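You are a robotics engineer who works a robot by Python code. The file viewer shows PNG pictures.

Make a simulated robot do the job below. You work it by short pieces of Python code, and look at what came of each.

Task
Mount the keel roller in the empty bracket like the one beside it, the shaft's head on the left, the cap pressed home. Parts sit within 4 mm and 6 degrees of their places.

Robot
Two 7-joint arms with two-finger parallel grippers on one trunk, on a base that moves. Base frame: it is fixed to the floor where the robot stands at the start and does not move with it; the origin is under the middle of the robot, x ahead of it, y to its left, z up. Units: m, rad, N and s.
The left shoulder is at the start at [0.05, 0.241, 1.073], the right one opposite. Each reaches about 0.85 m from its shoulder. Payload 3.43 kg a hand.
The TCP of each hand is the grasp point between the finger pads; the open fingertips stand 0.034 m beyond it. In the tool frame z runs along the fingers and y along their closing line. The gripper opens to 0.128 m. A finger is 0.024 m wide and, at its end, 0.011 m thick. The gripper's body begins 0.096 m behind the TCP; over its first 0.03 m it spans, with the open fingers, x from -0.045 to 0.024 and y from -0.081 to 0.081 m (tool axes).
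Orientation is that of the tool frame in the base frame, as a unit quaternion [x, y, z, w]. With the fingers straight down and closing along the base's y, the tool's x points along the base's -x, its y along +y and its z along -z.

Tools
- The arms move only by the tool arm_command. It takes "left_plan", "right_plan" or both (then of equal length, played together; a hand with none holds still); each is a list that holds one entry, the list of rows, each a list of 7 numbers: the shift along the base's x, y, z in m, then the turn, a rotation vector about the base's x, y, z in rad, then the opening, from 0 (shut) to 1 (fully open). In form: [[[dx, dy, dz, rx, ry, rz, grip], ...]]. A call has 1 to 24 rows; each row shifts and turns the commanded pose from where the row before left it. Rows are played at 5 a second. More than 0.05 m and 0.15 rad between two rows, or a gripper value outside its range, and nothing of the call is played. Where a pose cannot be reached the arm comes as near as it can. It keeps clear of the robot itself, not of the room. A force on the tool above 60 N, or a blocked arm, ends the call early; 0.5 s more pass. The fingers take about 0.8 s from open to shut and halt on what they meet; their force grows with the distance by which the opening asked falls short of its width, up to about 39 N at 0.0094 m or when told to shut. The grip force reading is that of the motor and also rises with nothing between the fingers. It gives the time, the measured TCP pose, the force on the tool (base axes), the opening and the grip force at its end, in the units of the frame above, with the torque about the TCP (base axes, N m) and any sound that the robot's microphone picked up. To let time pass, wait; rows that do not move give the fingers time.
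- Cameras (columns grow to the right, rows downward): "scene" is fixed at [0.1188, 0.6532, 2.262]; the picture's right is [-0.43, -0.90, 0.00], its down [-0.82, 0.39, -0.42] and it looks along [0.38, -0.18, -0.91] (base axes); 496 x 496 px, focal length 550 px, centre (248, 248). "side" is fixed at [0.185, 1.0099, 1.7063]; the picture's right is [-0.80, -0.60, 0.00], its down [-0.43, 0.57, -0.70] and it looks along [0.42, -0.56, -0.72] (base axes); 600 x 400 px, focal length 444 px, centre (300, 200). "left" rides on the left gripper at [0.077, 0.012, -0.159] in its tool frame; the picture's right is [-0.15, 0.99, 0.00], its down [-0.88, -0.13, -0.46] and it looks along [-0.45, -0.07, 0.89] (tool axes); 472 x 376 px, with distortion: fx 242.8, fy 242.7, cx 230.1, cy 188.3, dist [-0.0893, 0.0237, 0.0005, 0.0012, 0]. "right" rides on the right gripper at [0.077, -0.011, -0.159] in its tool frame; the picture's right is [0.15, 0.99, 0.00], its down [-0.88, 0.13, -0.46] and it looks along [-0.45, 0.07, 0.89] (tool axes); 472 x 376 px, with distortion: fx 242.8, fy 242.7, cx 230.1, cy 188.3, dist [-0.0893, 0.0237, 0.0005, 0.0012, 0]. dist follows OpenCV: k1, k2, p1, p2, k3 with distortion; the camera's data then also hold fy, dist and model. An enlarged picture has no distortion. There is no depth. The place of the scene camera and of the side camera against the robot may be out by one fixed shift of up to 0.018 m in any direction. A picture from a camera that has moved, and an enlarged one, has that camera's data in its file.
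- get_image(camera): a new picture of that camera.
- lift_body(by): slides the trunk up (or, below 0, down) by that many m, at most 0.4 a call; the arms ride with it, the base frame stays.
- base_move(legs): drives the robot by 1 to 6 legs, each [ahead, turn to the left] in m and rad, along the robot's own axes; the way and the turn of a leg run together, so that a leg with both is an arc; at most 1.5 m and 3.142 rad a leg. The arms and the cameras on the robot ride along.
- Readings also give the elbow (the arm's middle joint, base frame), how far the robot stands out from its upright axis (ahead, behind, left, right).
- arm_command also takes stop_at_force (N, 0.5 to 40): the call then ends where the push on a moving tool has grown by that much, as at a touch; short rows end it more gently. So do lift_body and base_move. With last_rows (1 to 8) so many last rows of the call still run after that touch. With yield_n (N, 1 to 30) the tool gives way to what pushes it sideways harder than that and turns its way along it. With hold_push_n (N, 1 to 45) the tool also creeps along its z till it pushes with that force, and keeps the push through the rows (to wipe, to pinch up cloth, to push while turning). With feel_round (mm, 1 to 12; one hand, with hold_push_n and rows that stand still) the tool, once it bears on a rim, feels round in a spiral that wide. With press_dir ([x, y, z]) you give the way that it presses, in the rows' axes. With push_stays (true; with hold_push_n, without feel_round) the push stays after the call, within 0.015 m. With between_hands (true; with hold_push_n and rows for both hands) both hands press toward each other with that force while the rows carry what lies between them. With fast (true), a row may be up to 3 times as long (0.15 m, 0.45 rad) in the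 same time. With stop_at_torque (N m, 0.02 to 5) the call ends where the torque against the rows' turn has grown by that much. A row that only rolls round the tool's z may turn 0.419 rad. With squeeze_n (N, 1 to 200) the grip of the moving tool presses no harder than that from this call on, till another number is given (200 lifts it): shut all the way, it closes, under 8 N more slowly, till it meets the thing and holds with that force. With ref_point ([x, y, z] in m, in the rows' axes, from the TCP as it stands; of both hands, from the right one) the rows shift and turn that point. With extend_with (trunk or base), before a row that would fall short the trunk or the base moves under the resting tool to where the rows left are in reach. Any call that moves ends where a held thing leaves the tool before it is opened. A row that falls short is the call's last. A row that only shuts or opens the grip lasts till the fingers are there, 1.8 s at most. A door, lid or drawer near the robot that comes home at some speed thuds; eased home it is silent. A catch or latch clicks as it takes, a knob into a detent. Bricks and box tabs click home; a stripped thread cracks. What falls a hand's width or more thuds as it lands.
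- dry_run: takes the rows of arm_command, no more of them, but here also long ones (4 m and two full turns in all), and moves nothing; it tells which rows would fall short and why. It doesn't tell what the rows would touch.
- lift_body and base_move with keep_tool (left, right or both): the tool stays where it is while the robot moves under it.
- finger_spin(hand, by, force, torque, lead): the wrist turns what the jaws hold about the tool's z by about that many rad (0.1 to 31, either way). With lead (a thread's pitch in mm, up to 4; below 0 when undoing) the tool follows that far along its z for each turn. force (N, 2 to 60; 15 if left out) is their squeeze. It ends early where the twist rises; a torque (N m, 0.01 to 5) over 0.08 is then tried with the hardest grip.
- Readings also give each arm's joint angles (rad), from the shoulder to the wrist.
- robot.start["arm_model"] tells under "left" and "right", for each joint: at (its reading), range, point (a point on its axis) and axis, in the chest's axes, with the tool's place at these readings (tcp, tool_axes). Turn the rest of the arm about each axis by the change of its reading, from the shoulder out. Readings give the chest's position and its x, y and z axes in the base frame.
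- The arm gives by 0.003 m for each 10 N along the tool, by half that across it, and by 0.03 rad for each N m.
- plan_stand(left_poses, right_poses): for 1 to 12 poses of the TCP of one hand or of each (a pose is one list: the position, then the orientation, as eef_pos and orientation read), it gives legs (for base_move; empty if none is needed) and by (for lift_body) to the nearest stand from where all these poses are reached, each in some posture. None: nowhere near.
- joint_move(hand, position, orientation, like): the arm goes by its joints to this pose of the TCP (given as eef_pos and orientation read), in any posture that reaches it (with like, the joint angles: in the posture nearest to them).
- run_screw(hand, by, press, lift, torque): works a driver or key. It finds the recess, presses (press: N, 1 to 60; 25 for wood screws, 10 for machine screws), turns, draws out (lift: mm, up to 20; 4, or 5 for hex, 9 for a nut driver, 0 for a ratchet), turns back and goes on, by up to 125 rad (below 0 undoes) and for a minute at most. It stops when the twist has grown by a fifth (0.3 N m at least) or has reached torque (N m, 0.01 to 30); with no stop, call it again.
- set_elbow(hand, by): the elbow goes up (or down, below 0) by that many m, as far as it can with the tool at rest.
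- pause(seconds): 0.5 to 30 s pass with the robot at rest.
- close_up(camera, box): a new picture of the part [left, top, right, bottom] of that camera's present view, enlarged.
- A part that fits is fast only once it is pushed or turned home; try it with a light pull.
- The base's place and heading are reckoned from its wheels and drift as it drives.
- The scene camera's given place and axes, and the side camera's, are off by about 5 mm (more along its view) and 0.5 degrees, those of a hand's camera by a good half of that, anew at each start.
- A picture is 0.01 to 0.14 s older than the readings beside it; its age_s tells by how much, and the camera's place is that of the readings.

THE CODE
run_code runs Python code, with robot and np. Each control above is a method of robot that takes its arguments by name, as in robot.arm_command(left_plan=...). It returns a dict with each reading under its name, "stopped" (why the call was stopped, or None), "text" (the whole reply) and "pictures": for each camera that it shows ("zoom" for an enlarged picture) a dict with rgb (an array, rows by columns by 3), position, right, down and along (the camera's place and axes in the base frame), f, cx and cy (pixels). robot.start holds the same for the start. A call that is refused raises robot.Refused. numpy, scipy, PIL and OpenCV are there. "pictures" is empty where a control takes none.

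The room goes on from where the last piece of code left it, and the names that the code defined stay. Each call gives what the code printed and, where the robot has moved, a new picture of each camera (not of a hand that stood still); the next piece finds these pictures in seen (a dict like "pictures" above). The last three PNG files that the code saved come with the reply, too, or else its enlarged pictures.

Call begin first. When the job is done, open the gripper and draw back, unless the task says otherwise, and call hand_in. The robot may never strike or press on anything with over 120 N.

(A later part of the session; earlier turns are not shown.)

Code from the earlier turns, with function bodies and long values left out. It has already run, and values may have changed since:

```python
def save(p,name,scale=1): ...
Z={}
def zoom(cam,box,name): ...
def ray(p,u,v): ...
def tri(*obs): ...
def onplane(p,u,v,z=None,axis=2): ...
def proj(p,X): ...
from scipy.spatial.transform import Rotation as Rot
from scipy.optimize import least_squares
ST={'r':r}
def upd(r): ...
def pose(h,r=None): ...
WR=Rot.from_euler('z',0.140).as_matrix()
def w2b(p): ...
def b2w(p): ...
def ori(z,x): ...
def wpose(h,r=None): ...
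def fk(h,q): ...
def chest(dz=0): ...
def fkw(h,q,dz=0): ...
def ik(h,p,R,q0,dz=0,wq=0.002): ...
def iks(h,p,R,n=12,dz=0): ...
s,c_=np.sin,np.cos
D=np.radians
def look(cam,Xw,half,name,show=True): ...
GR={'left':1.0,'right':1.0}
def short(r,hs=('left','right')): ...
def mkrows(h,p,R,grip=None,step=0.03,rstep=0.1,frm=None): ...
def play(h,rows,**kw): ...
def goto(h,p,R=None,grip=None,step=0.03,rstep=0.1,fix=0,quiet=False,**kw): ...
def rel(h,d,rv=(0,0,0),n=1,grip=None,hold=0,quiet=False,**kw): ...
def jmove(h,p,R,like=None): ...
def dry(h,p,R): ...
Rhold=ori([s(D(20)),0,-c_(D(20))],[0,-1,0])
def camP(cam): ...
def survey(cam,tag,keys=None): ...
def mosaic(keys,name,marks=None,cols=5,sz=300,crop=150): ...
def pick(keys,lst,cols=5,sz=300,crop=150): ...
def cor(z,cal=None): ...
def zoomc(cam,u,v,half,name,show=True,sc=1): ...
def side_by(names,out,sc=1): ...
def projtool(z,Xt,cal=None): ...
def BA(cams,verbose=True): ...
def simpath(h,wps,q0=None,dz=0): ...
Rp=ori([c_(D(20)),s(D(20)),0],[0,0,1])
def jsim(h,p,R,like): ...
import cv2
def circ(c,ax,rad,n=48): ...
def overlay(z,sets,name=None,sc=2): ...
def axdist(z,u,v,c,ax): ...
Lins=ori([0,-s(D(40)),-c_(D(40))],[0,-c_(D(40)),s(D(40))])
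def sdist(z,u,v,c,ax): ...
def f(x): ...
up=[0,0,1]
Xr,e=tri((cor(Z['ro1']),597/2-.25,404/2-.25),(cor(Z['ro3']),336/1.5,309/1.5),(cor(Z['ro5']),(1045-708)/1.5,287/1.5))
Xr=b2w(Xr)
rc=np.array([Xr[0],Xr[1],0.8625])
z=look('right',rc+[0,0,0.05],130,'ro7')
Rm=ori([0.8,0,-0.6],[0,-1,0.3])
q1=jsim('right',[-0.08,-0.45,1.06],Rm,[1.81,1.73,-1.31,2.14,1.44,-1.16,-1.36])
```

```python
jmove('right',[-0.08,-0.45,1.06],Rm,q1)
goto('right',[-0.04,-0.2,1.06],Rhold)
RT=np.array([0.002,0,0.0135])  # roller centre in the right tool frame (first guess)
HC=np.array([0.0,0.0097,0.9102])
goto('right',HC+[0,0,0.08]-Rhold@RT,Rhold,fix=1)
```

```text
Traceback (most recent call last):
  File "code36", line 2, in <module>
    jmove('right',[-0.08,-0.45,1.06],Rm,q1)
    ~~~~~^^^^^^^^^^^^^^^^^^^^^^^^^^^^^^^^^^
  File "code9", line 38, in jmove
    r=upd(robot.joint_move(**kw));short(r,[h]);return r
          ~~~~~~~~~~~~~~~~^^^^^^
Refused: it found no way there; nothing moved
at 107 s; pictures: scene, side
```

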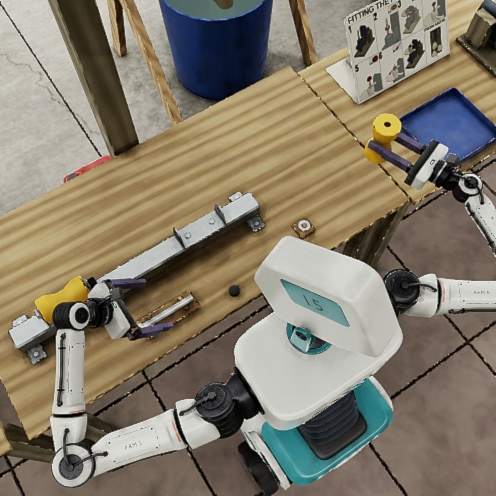

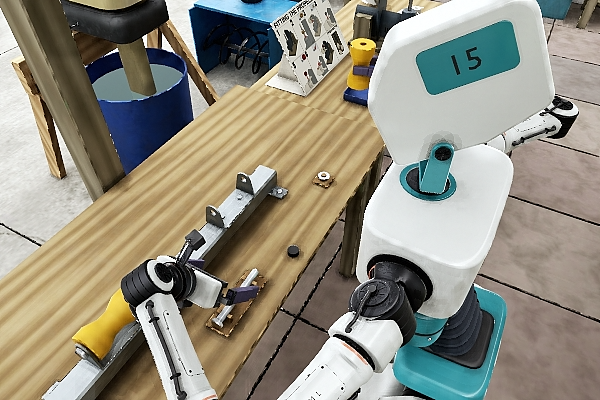

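```python
def jrows(h,q1,n=20):
    q0=np.array(ST['r'][h+'_joint angles']);rows=[];a0,b0,_=fkw(h,q0)
    for t in np.linspace(0,1,n+1)[1:]:
        a,b,_=fkw(h,q0+(q1-q0)*t)
        rows.append([*map(float,WR@(a-a0)),*map(float,WR@Rot.from_matrix(b@b0.T).as_rotvec()),GR[h]]);a0,b0=a,b
    return rows
q1=np.array([1.7,1.75,-1.25,2.1,1.2,-1.15,-1.2])
print(fkw('right',q1)[:2])
rows=jrows('right',q1,22);print(np.abs(rows).max(0))
t=robot.dry_run(right_plan=[rows])['text'];print(t)
if 'every row is in reach' in t:
    r=play('right',rows);short(r,['right'])
```

```text
(array([-0.0733, -0.5191,  1.064 ]), array([[-0.1041, -0.5771,  0.81  ],
       [-0.9663, -0.1341, -0.2197],
       [ 0.2353, -0.8056, -0.5437]]))
[0.0114 0.0107 0.0163 0.072  0.0699 0.049  0.    ]
every row is in reach
R p [-0.0742 -0.5194  1.0623] z [ 0.811 -0.22  -0.543] x [-0.103 -0.966  0.237] F [-0.1 -0.7 -4.2] T [0.04 0.01 0.  ] w 0.0486 gf 37.4 q [ 1.3   1.81 -0.94  2.12  1.22 -1.03 -1.15]
["right joints allow a turn about the tool's z of: [4.189, -1.92]"]
at 111 s; pictures: scene, right, side
```

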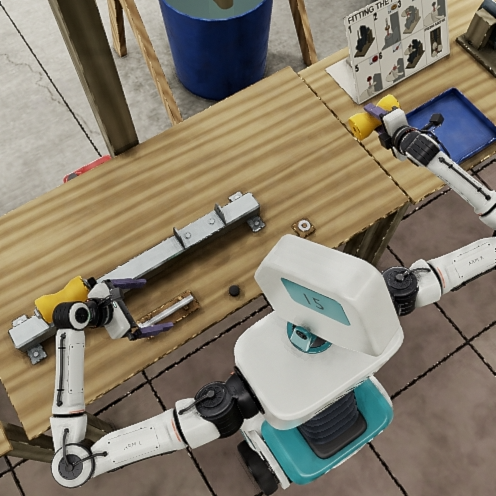

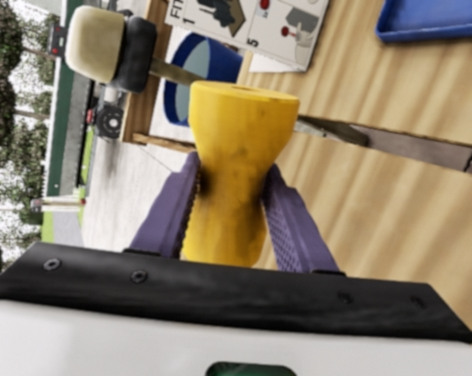

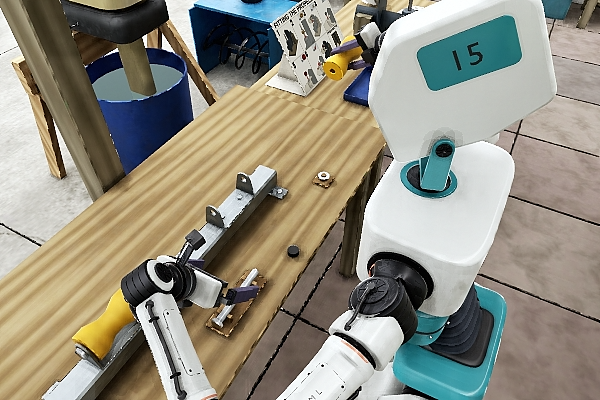

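```python
goto('right',[-0.04,-0.2,1.06],Rhold)
RT=np.array([0.002,0,0.0135])  # roller centre in the right tool frame (first guess)
HC=np.array([0.0,0.0097,0.9102])
goto('right',HC+[0,0,0.075]-Rhold@RT,Rhold,fix=1)
goto('left',[-0.01,0.20,1.0],ori([0,-0.9,-0.45],[0,0,1]));upd(robot.pause(seconds=0.6))
look('left',HC+[0,0.063,0.04],75,'ro8')
look('right',HC+[0,-0.02,0.075],125,'ro9')
```

```text
R p [-0.0411 -0.1991  1.0594] z [ 0.345 -0.004 -0.939] x [-0.004 -1.     0.003] F [-0.2  0.2 -3.4] T [0.03 0.04 0.01] w 0.0485 gf 37.1 q [ 1.85  0.72 -1.28  1.76  1.56 -1.82 -0.55]
["right joints allow a turn about the tool's z of: [3.491, -2.443]"]
R p [-0.0046  0.0111  0.998 ] z [ 0.332 -0.005 -0.943] x [-0.007 -1.     0.003] F [-0.9  1.  -3.5] T [0.   0.02 0.01] w 0.0485 gf 37.7 q [ 1.83  0.12 -1.45  1.36  1.47 -1.67 -0.34]
["right joints allow a turn about the tool's z of: [3.491, -2.618]"]
L p [-0.0103  0.2019  1.0029] z [-0.002 -0.893 -0.45 ] x [ 0.002 -0.45   0.893] F [-0.2  0.3 -0.3] T [-0.02 -0.03  0.01] w 0.128 gf 0.1 q [ 1.17  0.9  -0.79  1.33  2.24 -1.51  2.03]
["left joints allow a turn about the tool's z of: [5.061, -1.047]"]
at 119 s; pictures: scene, right, left, side, ro8.png, ro9.png
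```

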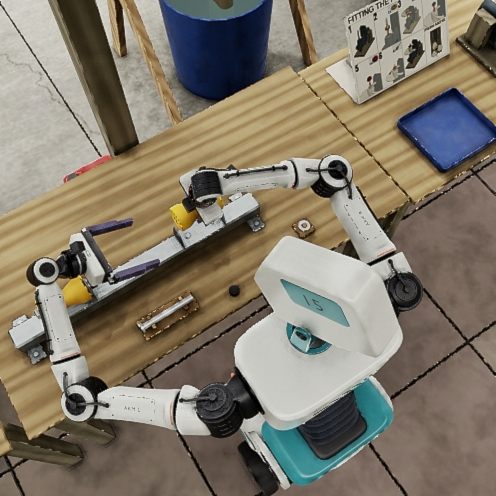

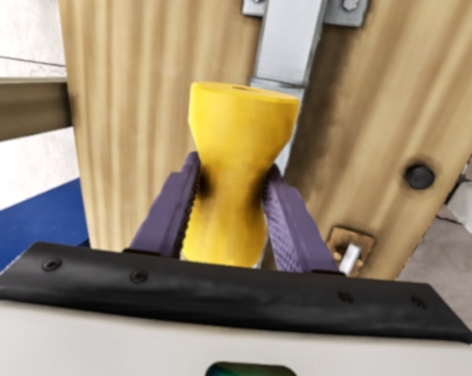

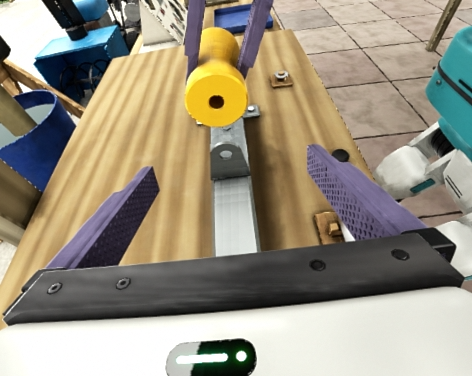

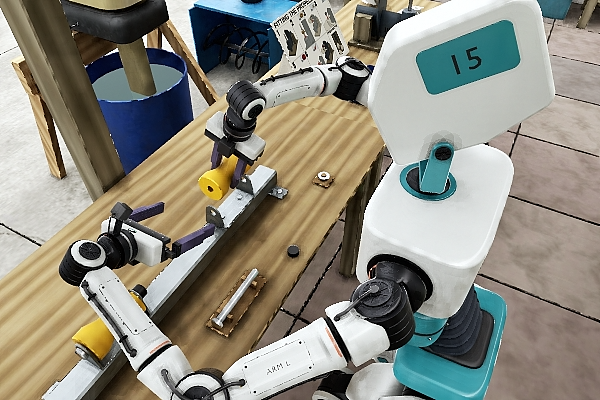

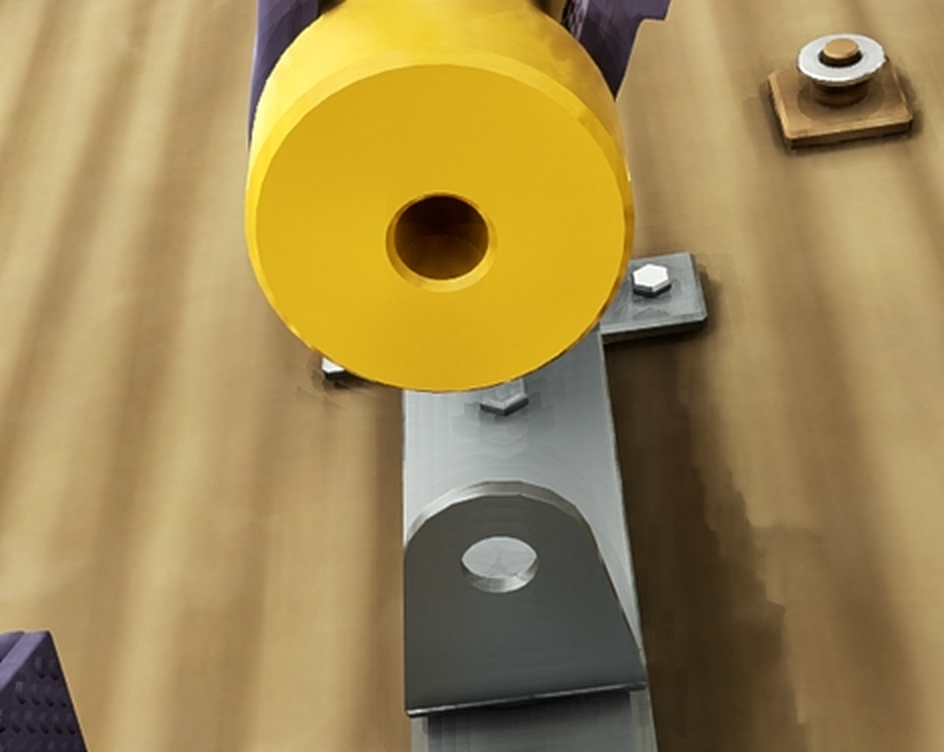

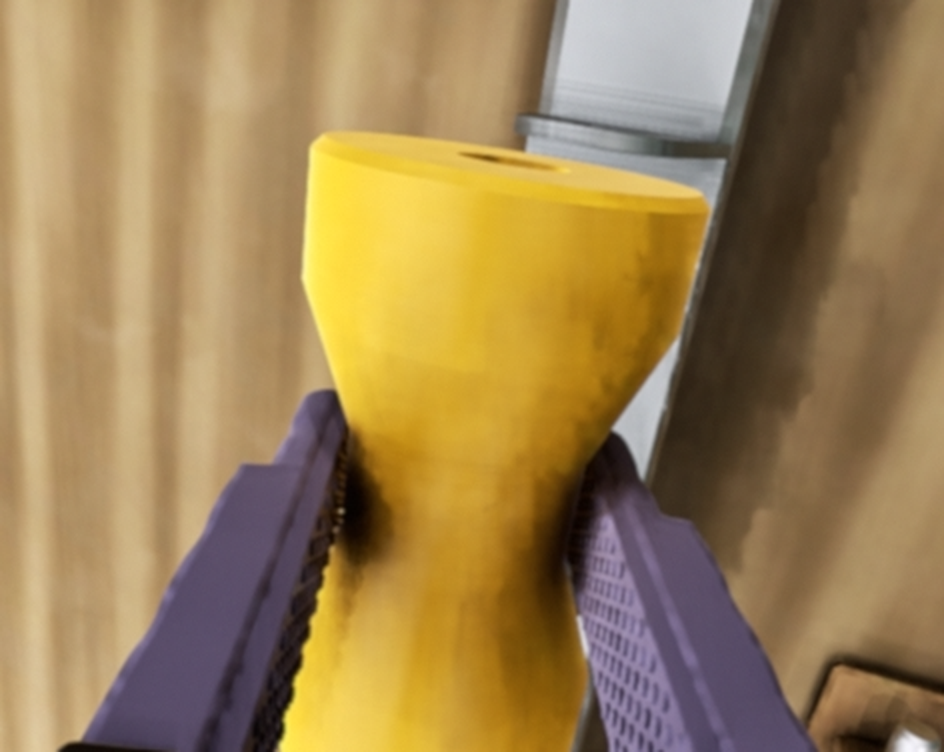

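```python
dry('left',[-0.13,0.13,0.95],ori([0.5,-0.55,-0.67],[-0.8,0,-0.6]))
goto('left',[-0.11,0.19,1.0],ori([0.2,-0.7,-0.67],[-0.7,-0.5,0.3]))
goto('left',[-0.13,0.13,0.96],ori([0.5,-0.55,-0.67],[-0.8,0,-0.6]));upd(robot.pause(seconds=0.6))
look('left',HC+[0,0.0,0.045],100,'ro10')
```

```text
every row is in reach
L p [-0.1109  0.1878  0.9987] z [ 0.201 -0.707 -0.678] x [-0.772 -0.54   0.334] F [1.5 0.2 0.3] T [ 0.02 -0.    0.02] w 0.128 gf 0.2 q [ 1.06  1.22 -0.67  2.03  2.   -1.3   1.54]
["left joints allow a turn about the tool's z of: [4.538, -1.396]"]
L p [-0.1283  0.1311  0.9615] z [ 0.499 -0.551 -0.669] x [-0.799  0.006 -0.601] F [1.1 0.6 0.7] T [-0.04 -0.    0.02] w 0.128 gf 0.1 q [ 1.01  1.18 -0.76  2.46  1.34 -1.13  1.03]
["left joints allow a turn about the tool's z of: [4.014, -1.92]"]
at 125 s; pictures: scene, left, side, ro10.png
```

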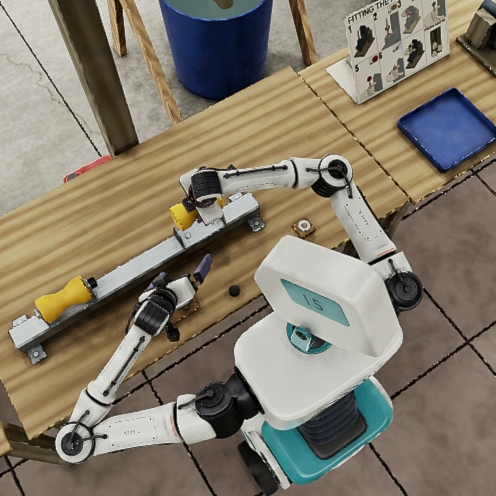

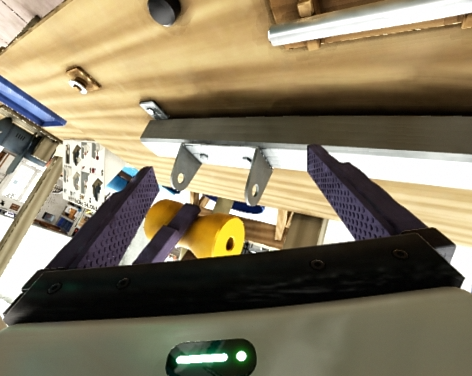

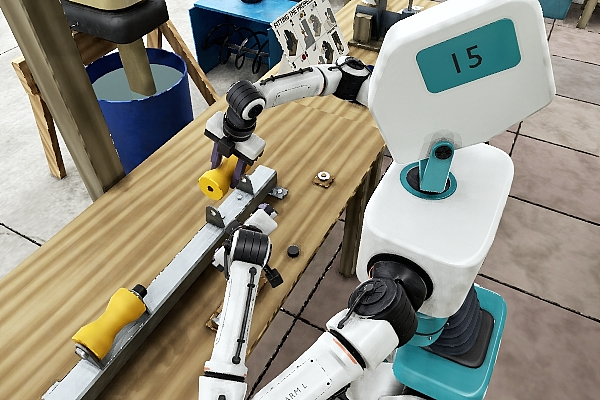

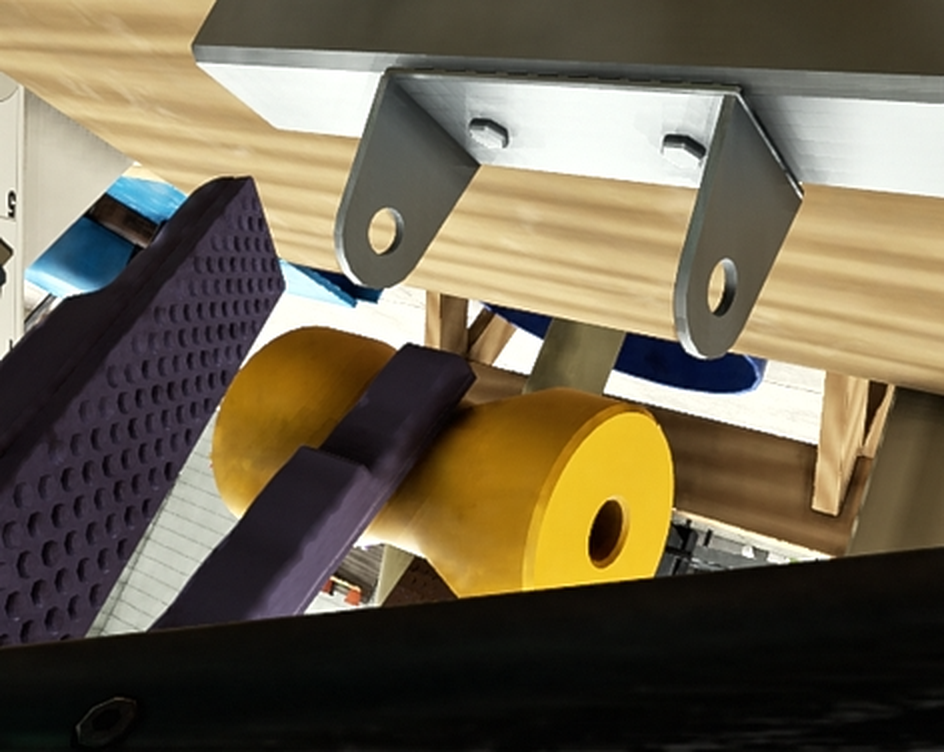

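```python
hRo=np.array([0,-0.0600,0.9102]);hRi=np.array([0,-0.0561,0.9102]);hLi=np.array([0,0.0755,0.9102]);hLo=np.array([0,0.0793,0.9102])
def px(u,v,sc=2): return np.array([(u+.5)/sc,(v+.5)/sc])
for k,X,uv in[('ro8',hLo,(499,564)),('ro10',hLo,(722,287)),('ro10',hRi,(386,231))]:
    print(k,proj(cor(Z[k]),w2b(X))*2,uv)
XL,e=tri((cor(Z['ro8']),441.5/2,242/2),(cor(Z['ro10']),608/2,532/2));XL=b2w(XL);print('left end',XL,e)
def ysdf(z,uvs,c,ax,prof):
    zz=cor(z);o=b2w(zz['position']);out=[]
    d=np.array([WR.T@ray(zz,u,v)[1] for u,v in uvs]);t0=d@(c-o)
    T=t0[:,None]+np.linspace(-0.08,0.08,321)[None];X=o+d[:,None,:]*T[...,None]-c
    sa=np.abs(X@ax);rr=np.linalg.norm(X-(X@ax)[...,None]*ax,axis=-1)
    rw,sw,sb,Rr,Lh=prof
    k=(Rr-rw)/(sb-sw)
    f1=np.minimum(rr-Rr,np.maximum(rr-rw,0)*0+1e9)
    side=np.maximum(rr-Rr,np.minimum(rr-rw,(rr-rw-k*(sa-sw))/np.hypot(1,k)))
    sd=np.maximum.reduce([side,sa-Lh,((rr-Rr)+(sa-Lh)+0.002)/np.sqrt(2)])
    return sd.min(1)
def yedge(z,thr=None):
    im=np.asarray(z['rgb']).astype(np.float32);big=cv2.resize(im,None,fx=2,fy=2,interpolation=cv2.INTER_CUBIC)
    sat=(big[...,0]-big[...,2])/(big[...,0]+5)
    m=((sat>0.68)&(big[...,0]>90)&(big[...,1]>0.55*big[...,0])).astype(np.uint8)
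    m=cv2.morphologyEx(m,cv2.MORPH_OPEN,np.ones((5,5)))
    cs,_=cv2.findContours(m,cv2.RETR_EXTERNAL,cv2.CHAIN_APPROX_NONE);pts=np.vstack([c[:,0] for c in cs if cv2.contourArea(c)>3000])
    return (pts[::12]+0.5)/2
man={'ro9':[(311,150),(306,215),(302,277),(320,330),(338,390),(708,215),(694,275),(680,335),(650,378),(618,425),(298,675),(285,735),(587,665),(584,735),(335,132),(450,141),(600,167),(690,190)],
'ro10':[(213,440),(222,395),(250,353),(290,330),(330,327),(375,340),(217,485),(232,512),(480,405),(520,394),(556,387),(600,394),(640,406),(666,440),(674,490),(666,545),(420,556),(445,583)],
'ro8':[(246,215),(262,290),(320,352),(440,392),(560,352),(615,295),(634,215),(252,130),(617,110),(285,35),(575,35)]}
def unp(x): 
    ax=np.array([x[3],1,x[4]]);return x[:3],ax/np.linalg.norm(ax),[x[5],0.0105,0.038,x[6],x[7]]
def f(x):
    c,ax,prof=unp(x);res=[]
    for k in man: res+=list(ysdf(Z[k],np.array(man[k])/2,c,ax,prof)/0.0005)
    for k,sg,uv in[('ro8',1,(441.5,242)),('ro10',1,(608,532)),('ro9',-1,(514,161))]:
        zz=cor(Z[k]);X=w2b(c+sg*ax*prof[4]);res+=list((proj(zz,X)-np.array(uv)/2)*((X-zz['position'])@zz['along'])/zz['f']/0.0002)
    return np.r_[res,(x[7]-0.0635)/0.001]
so=least_squares(f,np.r_[HC+[0,0,0.075],0,0,0.0235,0.035,0.063],x_scale=1e-3,diff_step=None,loss='soft_l1');print(so.x);print((so.fun*.5).round(1))
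c,ax,prof=unp(so.x);p,R=Z['ro9']['tcp'];p=b2w(p);R=WR.T@R
print('in tool',R.T@(c-p),R.T@ax)
p,R=Z['ro10']['rp'];p=b2w(p);R=WR.T@R
print('in tool',R.T@(c-p),R.T@ax)
```

```text
ro8 [500.5224 564.8018] (499, 564)
ro10 [724.179  289.7858] (722, 287)
ro10 [386.7497 233.2291] (386, 231)
left end [-0.0001  0.0708  0.9852] [0.0001, 0.0001]
[-0.0001  0.0088  0.9847 -0.002   0.0075  0.0237  0.0351  0.0623]
[-0.2  0.   0.1 -0.1  0.3 -0.5 -0.3 -0.1 -0.1  0.4 -4.3 -1.1 -1.5  1.2 -0.1  0.2 -0.3 -0.7  0.5  1.6  1.8  0.6  0.1 -0.5  0.2 -0.2 -0.2  0.1 -0.2
  0.4  0.1  0.3  0.5  0.7 -0.1 -0.2 -0.1  0.2 -0.4 -0.1 -0.7 -0.1 -0.1  0.2  0.   0.4 -0.1  0.4  0.5  0.1  0.3  0.  -0.2 -0.6]
in tool [0.0036 0.001  0.0132] [-0.9999  0.0053 -0.0113]
in tool [0.0036 0.0013 0.0129] [-0.9999  0.0038 -0.011 ]
at 125 s; pictures: none, as the robot has not moved
```

```python
RT=np.array([0.0034,0.0008,0.013]);RA=np.array([-0.9999,0.004,-0.009]);RA/=np.linalg.norm(RA)
def align(R,a_tool,a_w):
    a=R@a_tool;v=np.cross(a,a_w);n=np.linalg.norm(v)
    return R if n<1e-9 else Rot.from_rotvec(v/n*np.arctan2(n,a@np.array(a_w))).as_matrix()@R
Rh=align(Rhold,RA,[0,1,0])
def roller(r=None):
    p,R=wpose('right',r);c=p+R@RT;a=R@RA;print('roller c',c,'axis',a,'ends L',c+a*0.0625,'R',c-a*0.0625);return c,a
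goto('right',HC+[0,0,0.06]-Rh@RT,Rh);roller()
goto('right',HC+[0,0,0.035]-Rh@RT,Rh,step=0.006,stop_at_force=4);roller()
look('left',HC+[0,0.0,0.02],80,'ro11')
look('right',HC+[0,-0.065,0.03],70,'ro12')
```

```text
R p [-0.0038  0.0106  0.9829] z [ 0.342 -0.007 -0.94 ] x [-0.006 -1.     0.005] F [-0.7  0.2 -3.9] T [-0.01  0.03 -0.02] w 0.0485 gf 37.0 q [ 1.81  0.12 -1.47  1.38  1.44 -1.64 -0.32]
["right joints allow a turn about the tool's z of: [3.491, -2.618]"]
roller c [-0.0001  0.0071  0.9704] axis [-0.001   1.      0.0021] ends L [-0.0001  0.0696  0.9706] R [-0.     -0.0554  0.9703]
R p [-0.0034  0.0142  0.9572] z [ 0.342 -0.006 -0.94 ] x [-0.003 -1.     0.005] F [ 0.7  0.4 -3.1] T [ 0.02  0.04 -0.03] w 0.0485 gf 37.2 q [ 1.76  0.13 -1.49  1.41  1.41 -1.61 -0.3 ]
["right joints allow a turn about the tool's z of: [3.491, -2.618]"]
roller c [0.0002 0.0107 0.9447] axis [-0.0038  1.      0.0016] ends L [-0.      0.0732  0.9448] R [ 0.0005 -0.0518  0.9446]
at 127 s; pictures: scene, right, side, ro11.png, ro12.png
```

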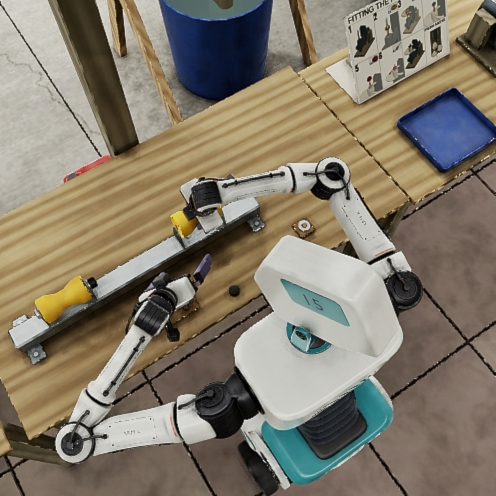

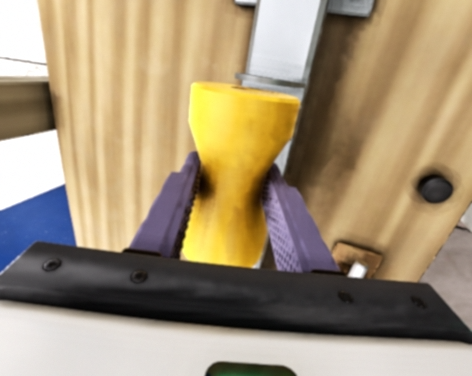

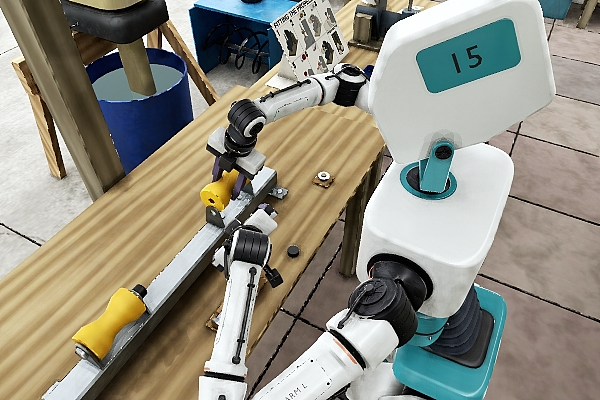

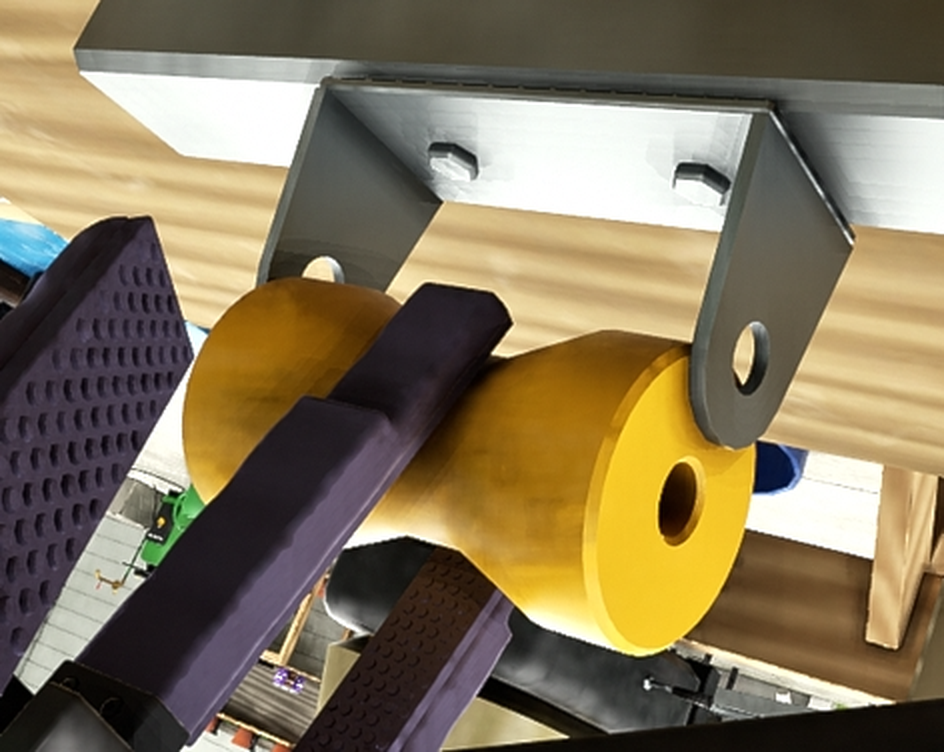

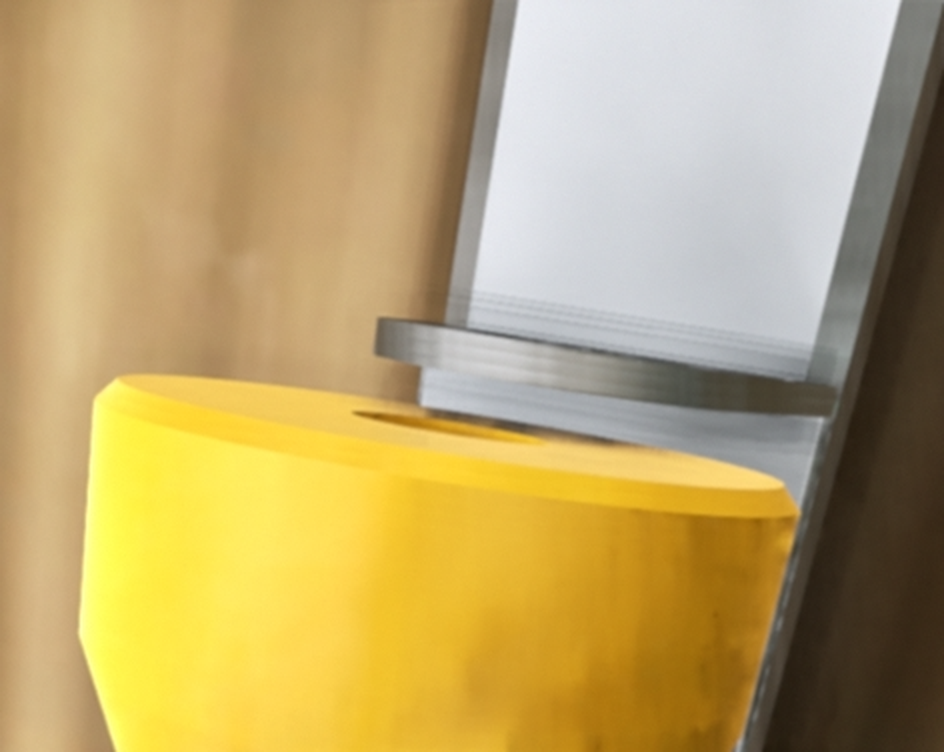

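```python
goto('right',HC+[0,0.0003,0]-Rh@RT,Rh,step=0.006,stop_at_force=4);roller()
def campos_tool(cam):
    z=Z['ro11'] if cam=='left' else Z['ro12'];p,R=z['tcp'];return R.T@(cor(z)['position']-p)
CL=campos_tool('left');CR=campos_tool('right');print(CL,CR)
Rsight=ori([0,-c_(D(15)),-s(D(15))],[0,0,-1])
ps=np.array([0,0.265,0.9102])-Rsight@CL;print(ps,'wrist',ps-0.236*Rsight[:,2])
simpath('left',[([-0.06,0.17,1.03],ori([0.2,-0.7,-0.67],[-0.8,0.3,-0.5])),(ps+[0,0.02,0.07],Rsight),(ps,Rsight)])
```

```text
R p [-0.0048  0.0127  0.9223] z [ 0.342 -0.007 -0.94 ] x [-0.006 -1.     0.005] F [ 0.8 -0.2 -3.7] T [0.   0.01 0.01] w 0.0485 gf 37.1 q [ 1.7   0.14 -1.52  1.45  1.36 -1.57 -0.27]
["right joints allow a turn about the tool's z of: [3.316, -2.618]"]
roller c [-0.0011  0.0092  0.9098] axis [-0.001   1.      0.0021] ends L [-0.0012  0.0717  0.91  ] R [-0.001  -0.0533  0.9097]
[ 0.0776  0.0108 -0.1524] [ 0.0762 -0.0121 -0.1513]
[-0.0108  0.0977  0.9457] wrist [-0.0108  0.3257  1.0068]
[-0.06  0.17  1.03] [ 1.22  0.99 -0.72  1.82  1.91 -1.42  0.3 ] margin 0.13 err 0.0 elbow [-0.31  0.49  1.03]
[-0.011  0.118  1.016] [ 0.95  0.67 -0.51  1.44  2.11 -1.4  -1.  ] margin 0.61 err 0.0 elbow [-0.27  0.42  0.95]
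[-0.011  0.098  0.946] [ 0.81  0.62 -0.51  1.44  2.04 -1.35 -1.11] margin 0.62 err 0.0 elbow [-0.28  0.41  0.91]
at 129 s; pictures: scene, right, side
```

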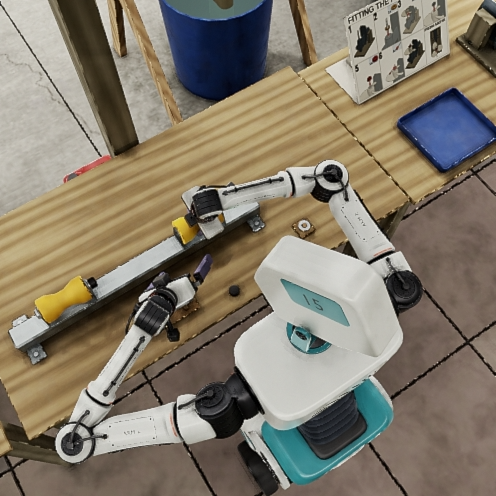

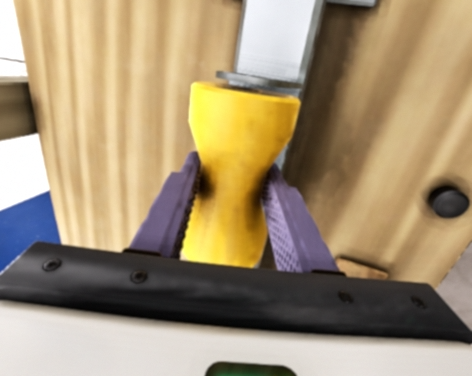

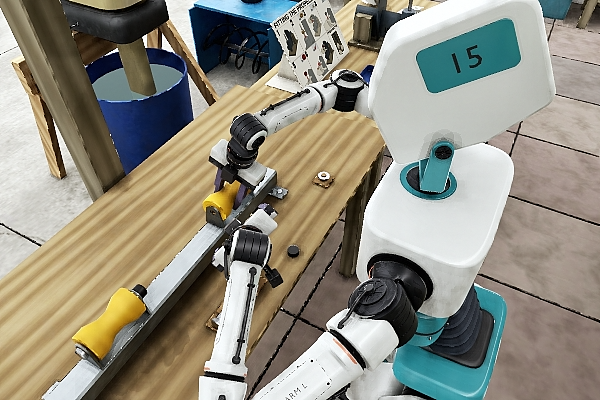

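```python
ax0=np.array([0,0,0.9102])
for n,uv in dict(capend=(388,395),capmouth=(575,378),washer_o=(600,372),ear_o=(640,585),ear_i=(686,580)).items(): print(n,np.round(sdist(Z['ms3'],uv[0]/2,uv[1]/2,ax0,[0,1,0]),4))
Rsight=ori([0,-c_(D(25)),-s(D(25))],[0,0,-1])
ps=np.array([0,0.255,0.9102])-Rsight@CL;print(ps,'wrist',ps-0.236*Rsight[:,2])
goto('left',[-0.10,0.16,1.03],ori([0.3,-0.65,-0.67],[-0.8,0.1,-0.5]))
goto('left',ps+[0,0.03,0.09],Rsight)
goto('left',ps+[0,0,0.03],Rsight,step=0.01,stop_at_force=4)
```

```text
capend [0.0009 0.3271]
capmouth [0.0005 0.3452]
washer_o [0.0008 0.3476]
ear_o [-0.0198  0.3498]
ear_i [-0.0198  0.3542]
[-0.0108  0.0841  0.9161] wrist [-0.0108  0.298   1.0158]
L p [-0.1009  0.1598  1.0295] z [ 0.305 -0.664 -0.682] x [-0.853  0.128 -0.506] F [-0.6  0.8  0.1] T [ 0.01 -0.02 -0.02] w 0.128 gf 0.0 q [ 1.16  1.11 -0.66  2.1   1.83 -1.32  0.64]
["left joints allow a turn about the tool's z of: [3.665, -2.443]"]
L p [-0.0096  0.1143  1.0058] z [-0.001 -0.906 -0.423] x [-0.002  0.423 -0.906] F [ 0.5 -0.1  0.6] T [0.03 0.03 0.02] w 0.128 gf 0.0 q [ 1.06  0.69 -0.61  1.45  2.02 -1.44 -0.92]
["left joints allow a turn about the tool's z of: [2.094, -4.189]"]
L p [-0.0122  0.0845  0.9458] z [ 0.005 -0.907 -0.422] x [ 0.     0.422 -0.907] F [ 0.3  0.1 -0.5] T [-0.02  0.   -0.01] w 0.128 gf 0.1 q [ 0.94  0.65 -0.64  1.5   1.95 -1.34 -0.98]
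["left joints allow a turn about the tool's z of: [2.094, -4.189]"]
at 136 s; pictures: scene, left, side
```

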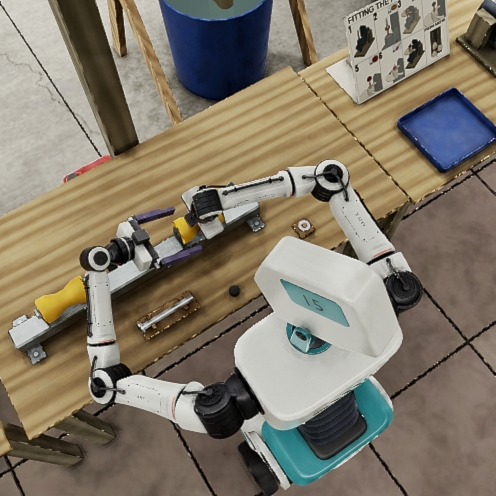

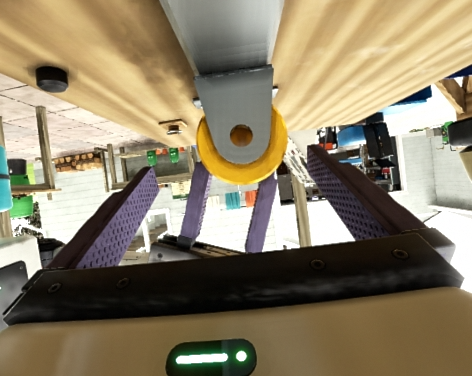

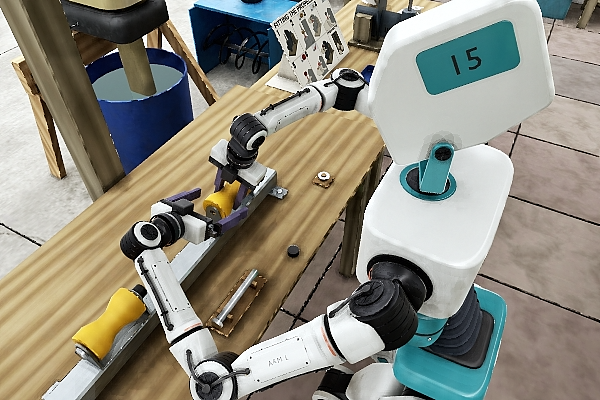

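```python
goto('left',ps,Rsight,step=0.005,stop_at_force=3);upd(robot.pause(seconds=0.6));roller()
z=look('left',hLo,25,'sg1');print(b2w(cor(z)['position']))
```

```text
L p [-0.0109  0.0835  0.917 ] z [ 0.002 -0.907 -0.421] x [ 0.002  0.421 -0.907] F [ 0.1  0.2 -0.2] T [-0.06  0.02  0.03] w 0.128 gf 0.1 q [ 0.89  0.64 -0.64  1.48  1.94 -1.32 -1.04]
["left joints allow a turn about the tool's z of: [1.92, -4.538]"]
roller c [-0.0012  0.0093  0.9099] axis [-0.001   1.      0.0021] ends L [-0.0013  0.0718  0.9101] R [-0.0011 -0.0532  0.9098]
[-0.0008  0.2563  0.9121]
at 139 s; pictures: scene, left, side, sg1.png
```

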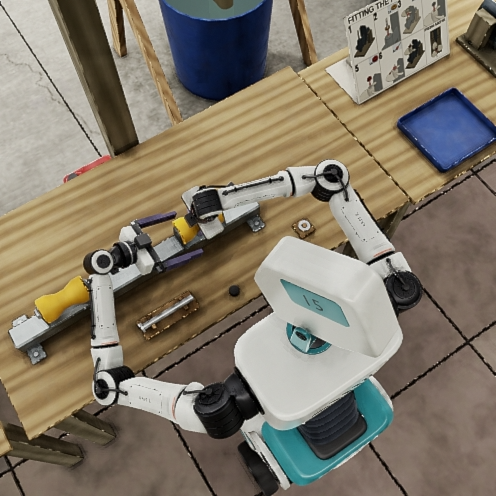

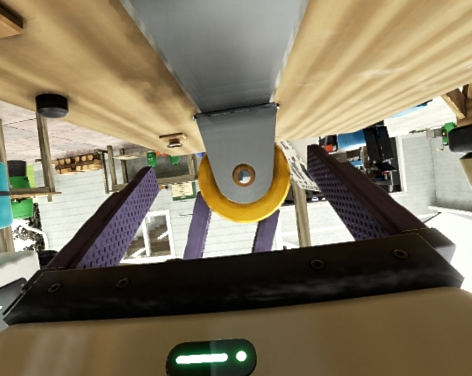

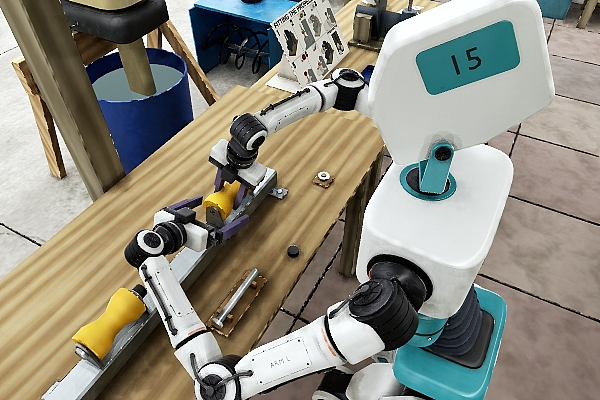

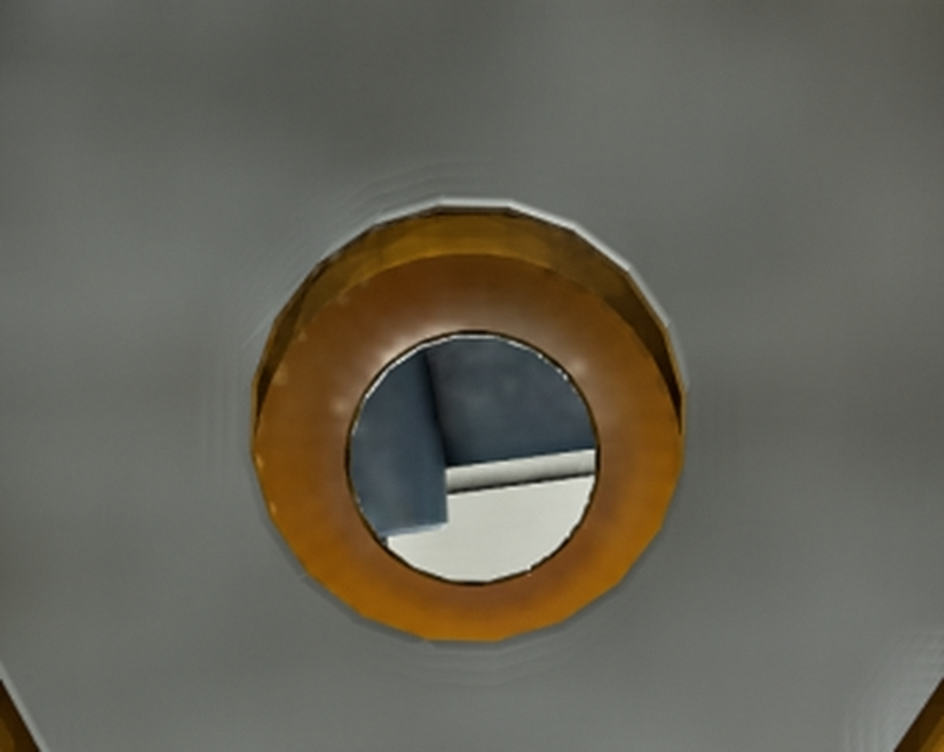

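```python
rel('right',[0,0,-0.0008],rv=[-0.013,0,0],n=2,hold=3);roller()
z=look('left',hLo,25,'sg2');print(b2w(cor(z)['position']))
```

```text
R p [-0.0053  0.013   0.9233] z [ 0.346 -0.02  -0.938] x [-0.005 -1.     0.02 ] F [-0.3  0.  -3.7] T [0.02 0.01 0.03] w 0.0485 gf 37.2 q [ 1.73  0.13 -1.55  1.44  1.37 -1.56 -0.26]
["right joints allow a turn about the tool's z of: [3.316, -2.618]"]
roller c [-0.0016  0.0093  0.9109] axis [-0.0014  0.9999 -0.0127] ends L [-0.0017  0.0718  0.9101] R [-0.0015 -0.0532  0.9117]
[-0.0007  0.2563  0.9122]
at 140 s; pictures: scene, side, sg2.png
```

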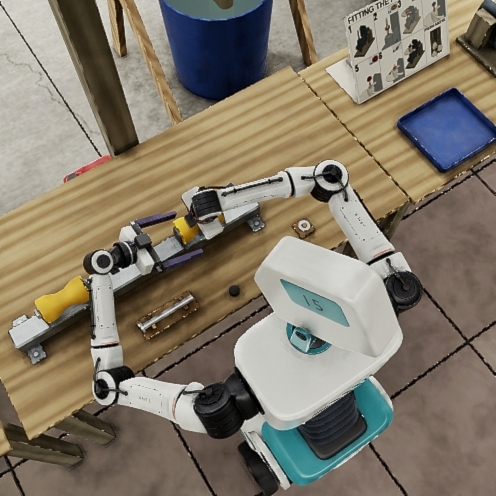

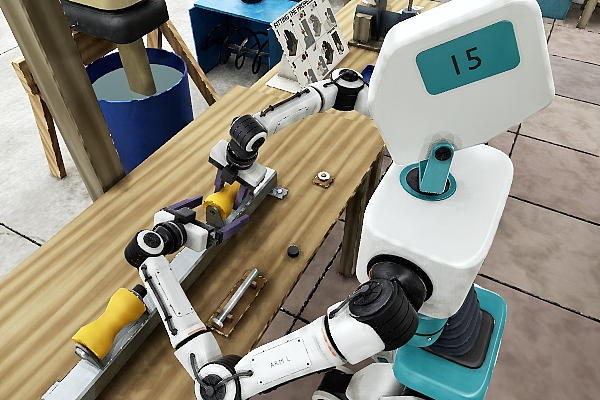

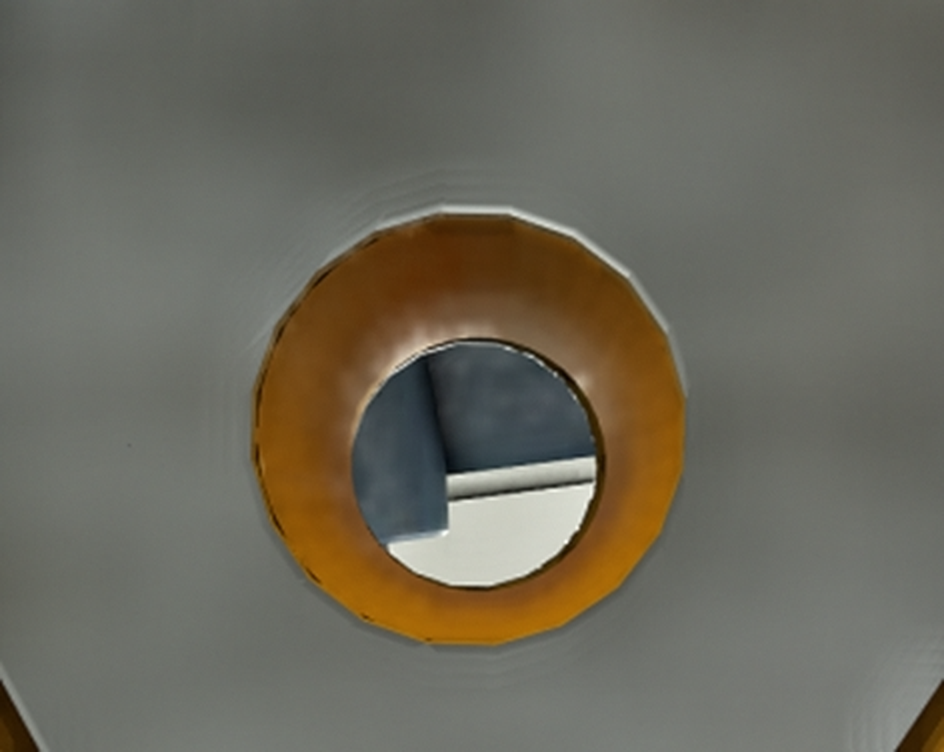

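```python
look('right',hRi,60,'ref_r',show=False)
EST={h:[*wpose(h),1] for h in('left','right')}
def track(h,rows,r):
    p,R,n=EST[h];pm,Rm_=wpose(h,r)
    for w in rows:
        p=p+WR.T@np.array(w[:3]);R=Rot.from_rotvec(WR.T@np.array(w[3:6])).as_matrix()@R
    if r['stopped'] or 'out of reach' in r['text'] or np.linalg.norm(p-pm)>0.004: EST[h]=[pm,Rm_,1];return
    if np.abs(np.array(rows)[:,:6]).max()>0:
        n=min(n+1,5);p=p+(pm-p)/n;R=Rot.from_rotvec(Rot.from_matrix(Rm_@R.T).as_rotvec()/n).as_matrix()@R
    EST[h]=[p,R,n]
def play(h,rows,**kw):
    for i in range(0,len(rows),24):
        r=upd(robot.arm_command(**{h+'_plan':[rows[i:i+24]]},**kw));track(h,rows[i:i+24],r)
        GR[h]=rows[min(i+23,len(rows)-1)][6]
        if r['stopped']: break
    return r
def goto(h,p,R=None,grip=None,step=0.03,rstep=0.1,hold=2,quiet=False,**kw):
    rows=mkrows(h,p,R,grip,step,rstep,frm=tuple(EST[h][:2]));rows+=[[0,0,0,0,0,0,rows[-1][6]]]*hold
    r=play(h,rows,**kw)
    if not quiet: short(r,[h])
    return r
goto('left',ps+[0,0.05,0.10],Rsight)
goto('left',[-0.10,0.2,1.03],ori([0.1,-0.65,-0.75],[-1,0,0]),rstep=0.13)
goto('left',[-0.151,0.24,0.96],Lins,rstep=0.13,grip=0.4)
SG=np.array([-0.1508,0.234,0.8285]);LD=0.024  # grip point lies LD beyond the TCP
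goto('left',SG-LD*Lins[:,2]+[0,0,0.035],Lins)
z=look('left',SG+[0,-0.02,0],100,'sh5',show=False)
overlay(z,[np.array([SG+[sx*0.008,t,0] for t in np.arange(-0.107,0.052,0.005) for sx in(-1,1)])],'m.png')
```

```text
L p [-0.012   0.1348  1.0173] z [-0.003 -0.908 -0.42 ] x [ 0.002  0.42  -0.908] F [-0.9  0.  -0.4] T [0.02 0.01 0.01] w 0.128 gf 0.1 q [ 1.07  0.71 -0.58  1.42  2.04 -1.5  -0.93]
["left joints allow a turn about the tool's z of: [2.094, -4.189]"]
L p [-0.1007  0.1989  1.0299] z [ 0.103 -0.65  -0.753] x [-0.995 -0.073 -0.073] F [ 0.6 -0.4  0.3] T [ 0.03 -0.01 -0.01] w 0.128 gf 0.0 q [ 1.3   1.08 -0.76  1.85  2.03 -1.56  0.9 ]
["left joints allow a turn about the tool's z of: [4.014, -2.094]"]
L p [-0.1509  0.2396  0.9574] z [-0.002 -0.643 -0.766] x [-0.001 -0.766  0.643] F [ 0.2 -0.1  0.3] T [0.01 0.01 0.02] w 0.0517 gf 0.0 q [ 1.16  1.35 -0.91  1.97  2.16 -1.43  2.21]
["left joints allow a turn about the tool's z of: [5.411, -0.698]"]
L p [-0.1485  0.2472  0.8803] z [ 0.002 -0.644 -0.765] x [-0.    -0.765  0.644] F [ 1.2 -0.6 -0.2] T [-0.03 -0.02  0.02] w 0.0517 gf 0.1 q [ 0.99  1.39 -0.98  1.97  2.1  -1.27  2.05]
["left joints allow a turn about the tool's z of: [5.061, -0.873]"]
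at 149 s; pictures: scene, left, side, m.png
```

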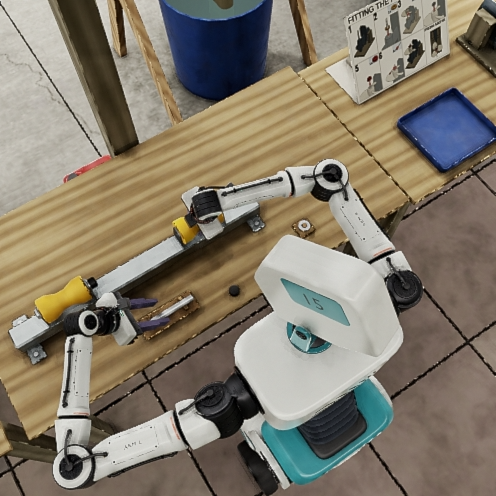

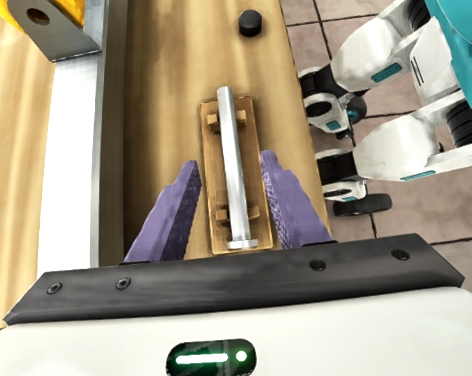

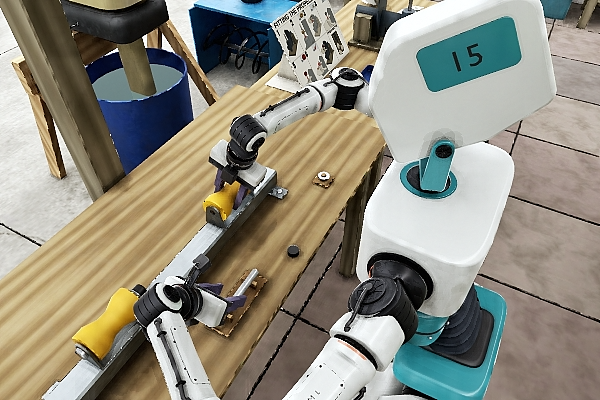

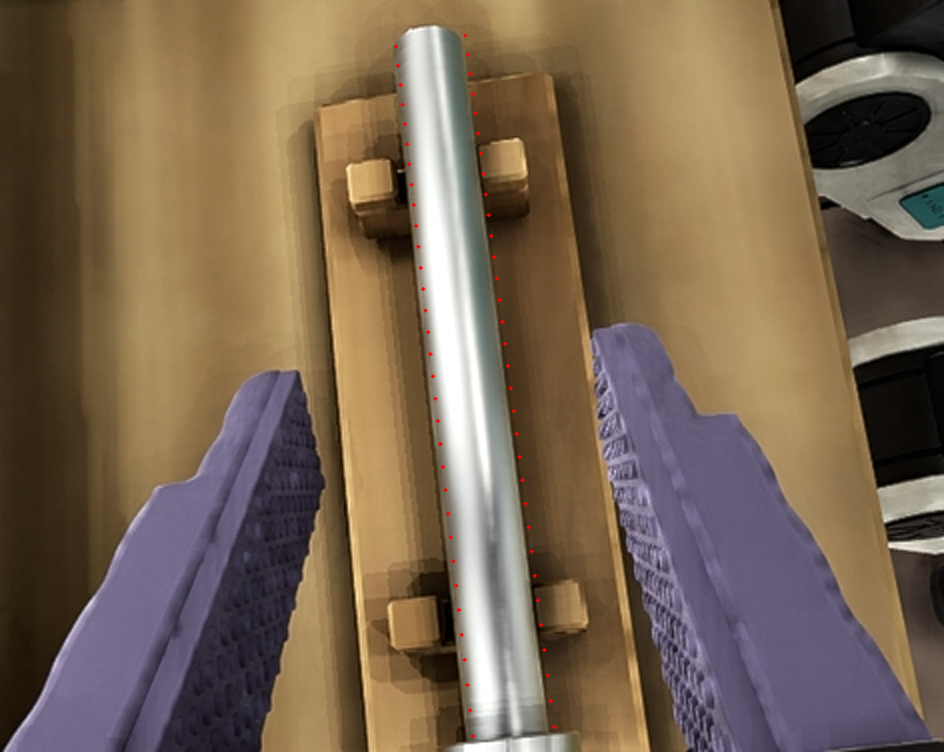

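```python
rel('left',[-0.0016,0,-0.034],n=7,grip=0.3,stop_at_force=4)
if not ST['r']['stopped']:
    rel('left',[0,0,0],grip=0.17,hold=3)
    look('left',SG+[0,-0.03,0],110,'sh6',show=False)
    rel('left',[0,0,0],grip=0.0,hold=4)
    rel('left',[0,0,0.03],n=5,hold=3)
    look('left',SG+[0,-0.03,0.03],110,'sh7',show=False)
    side_by(['sh6','sh7'],'m.png',1.5)
```

```text
L p [-0.1517  0.2494  0.8465] z [ 0.003 -0.644 -0.765] x [ 0.005 -0.765  0.644] F [-0.2 -0.4  0.4] T [-0.01  0.01 -0.01] w 0.0387 gf 0.1 q [ 0.92  1.4  -1.02  1.96  2.07 -1.19  1.99]
["left joints allow a turn about the tool's z of: [5.061, -1.047]"]
L p [-0.1516  0.2494  0.8464] z [ 0.003 -0.644 -0.765] x [ 0.005 -0.765  0.644] F [-0.4  0.2 -0.3] T [-0.01 -0.01 -0.02] w 0.0215 gf 0.1 q [ 0.92  1.4  -1.02  1.96  2.07 -1.19  1.99]
["left joints allow a turn about the tool's z of: [5.061, -1.047]"]
L p [-0.1515  0.2495  0.8462] z [ 0.001 -0.645 -0.765] x [ 0.003 -0.765  0.645] F [-0.7  0.9 -0.1] T [ 0.04 -0.01 -0.02] w 0.0152 gf 39.3 q [ 0.92  1.4  -1.02  1.96  2.07 -1.19  1.99]
["left joints allow a turn about the tool's z of: [5.061, -1.047]"]
L p [-0.1517  0.25    0.8771] z [ 0.002 -0.644 -0.765] x [ 0.005 -0.765  0.644] F [-0.2  0.1 -3.2] T [0.06 0.01 0.  ] w 0.0152 gf 39.0 q [ 0.97  1.4  -0.98  1.98  2.1  -1.26  2.04]
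["left joints allow a turn about the tool's z of: [5.061, -0.873]"]
at 155 s; pictures: scene, left, side, m.png
```

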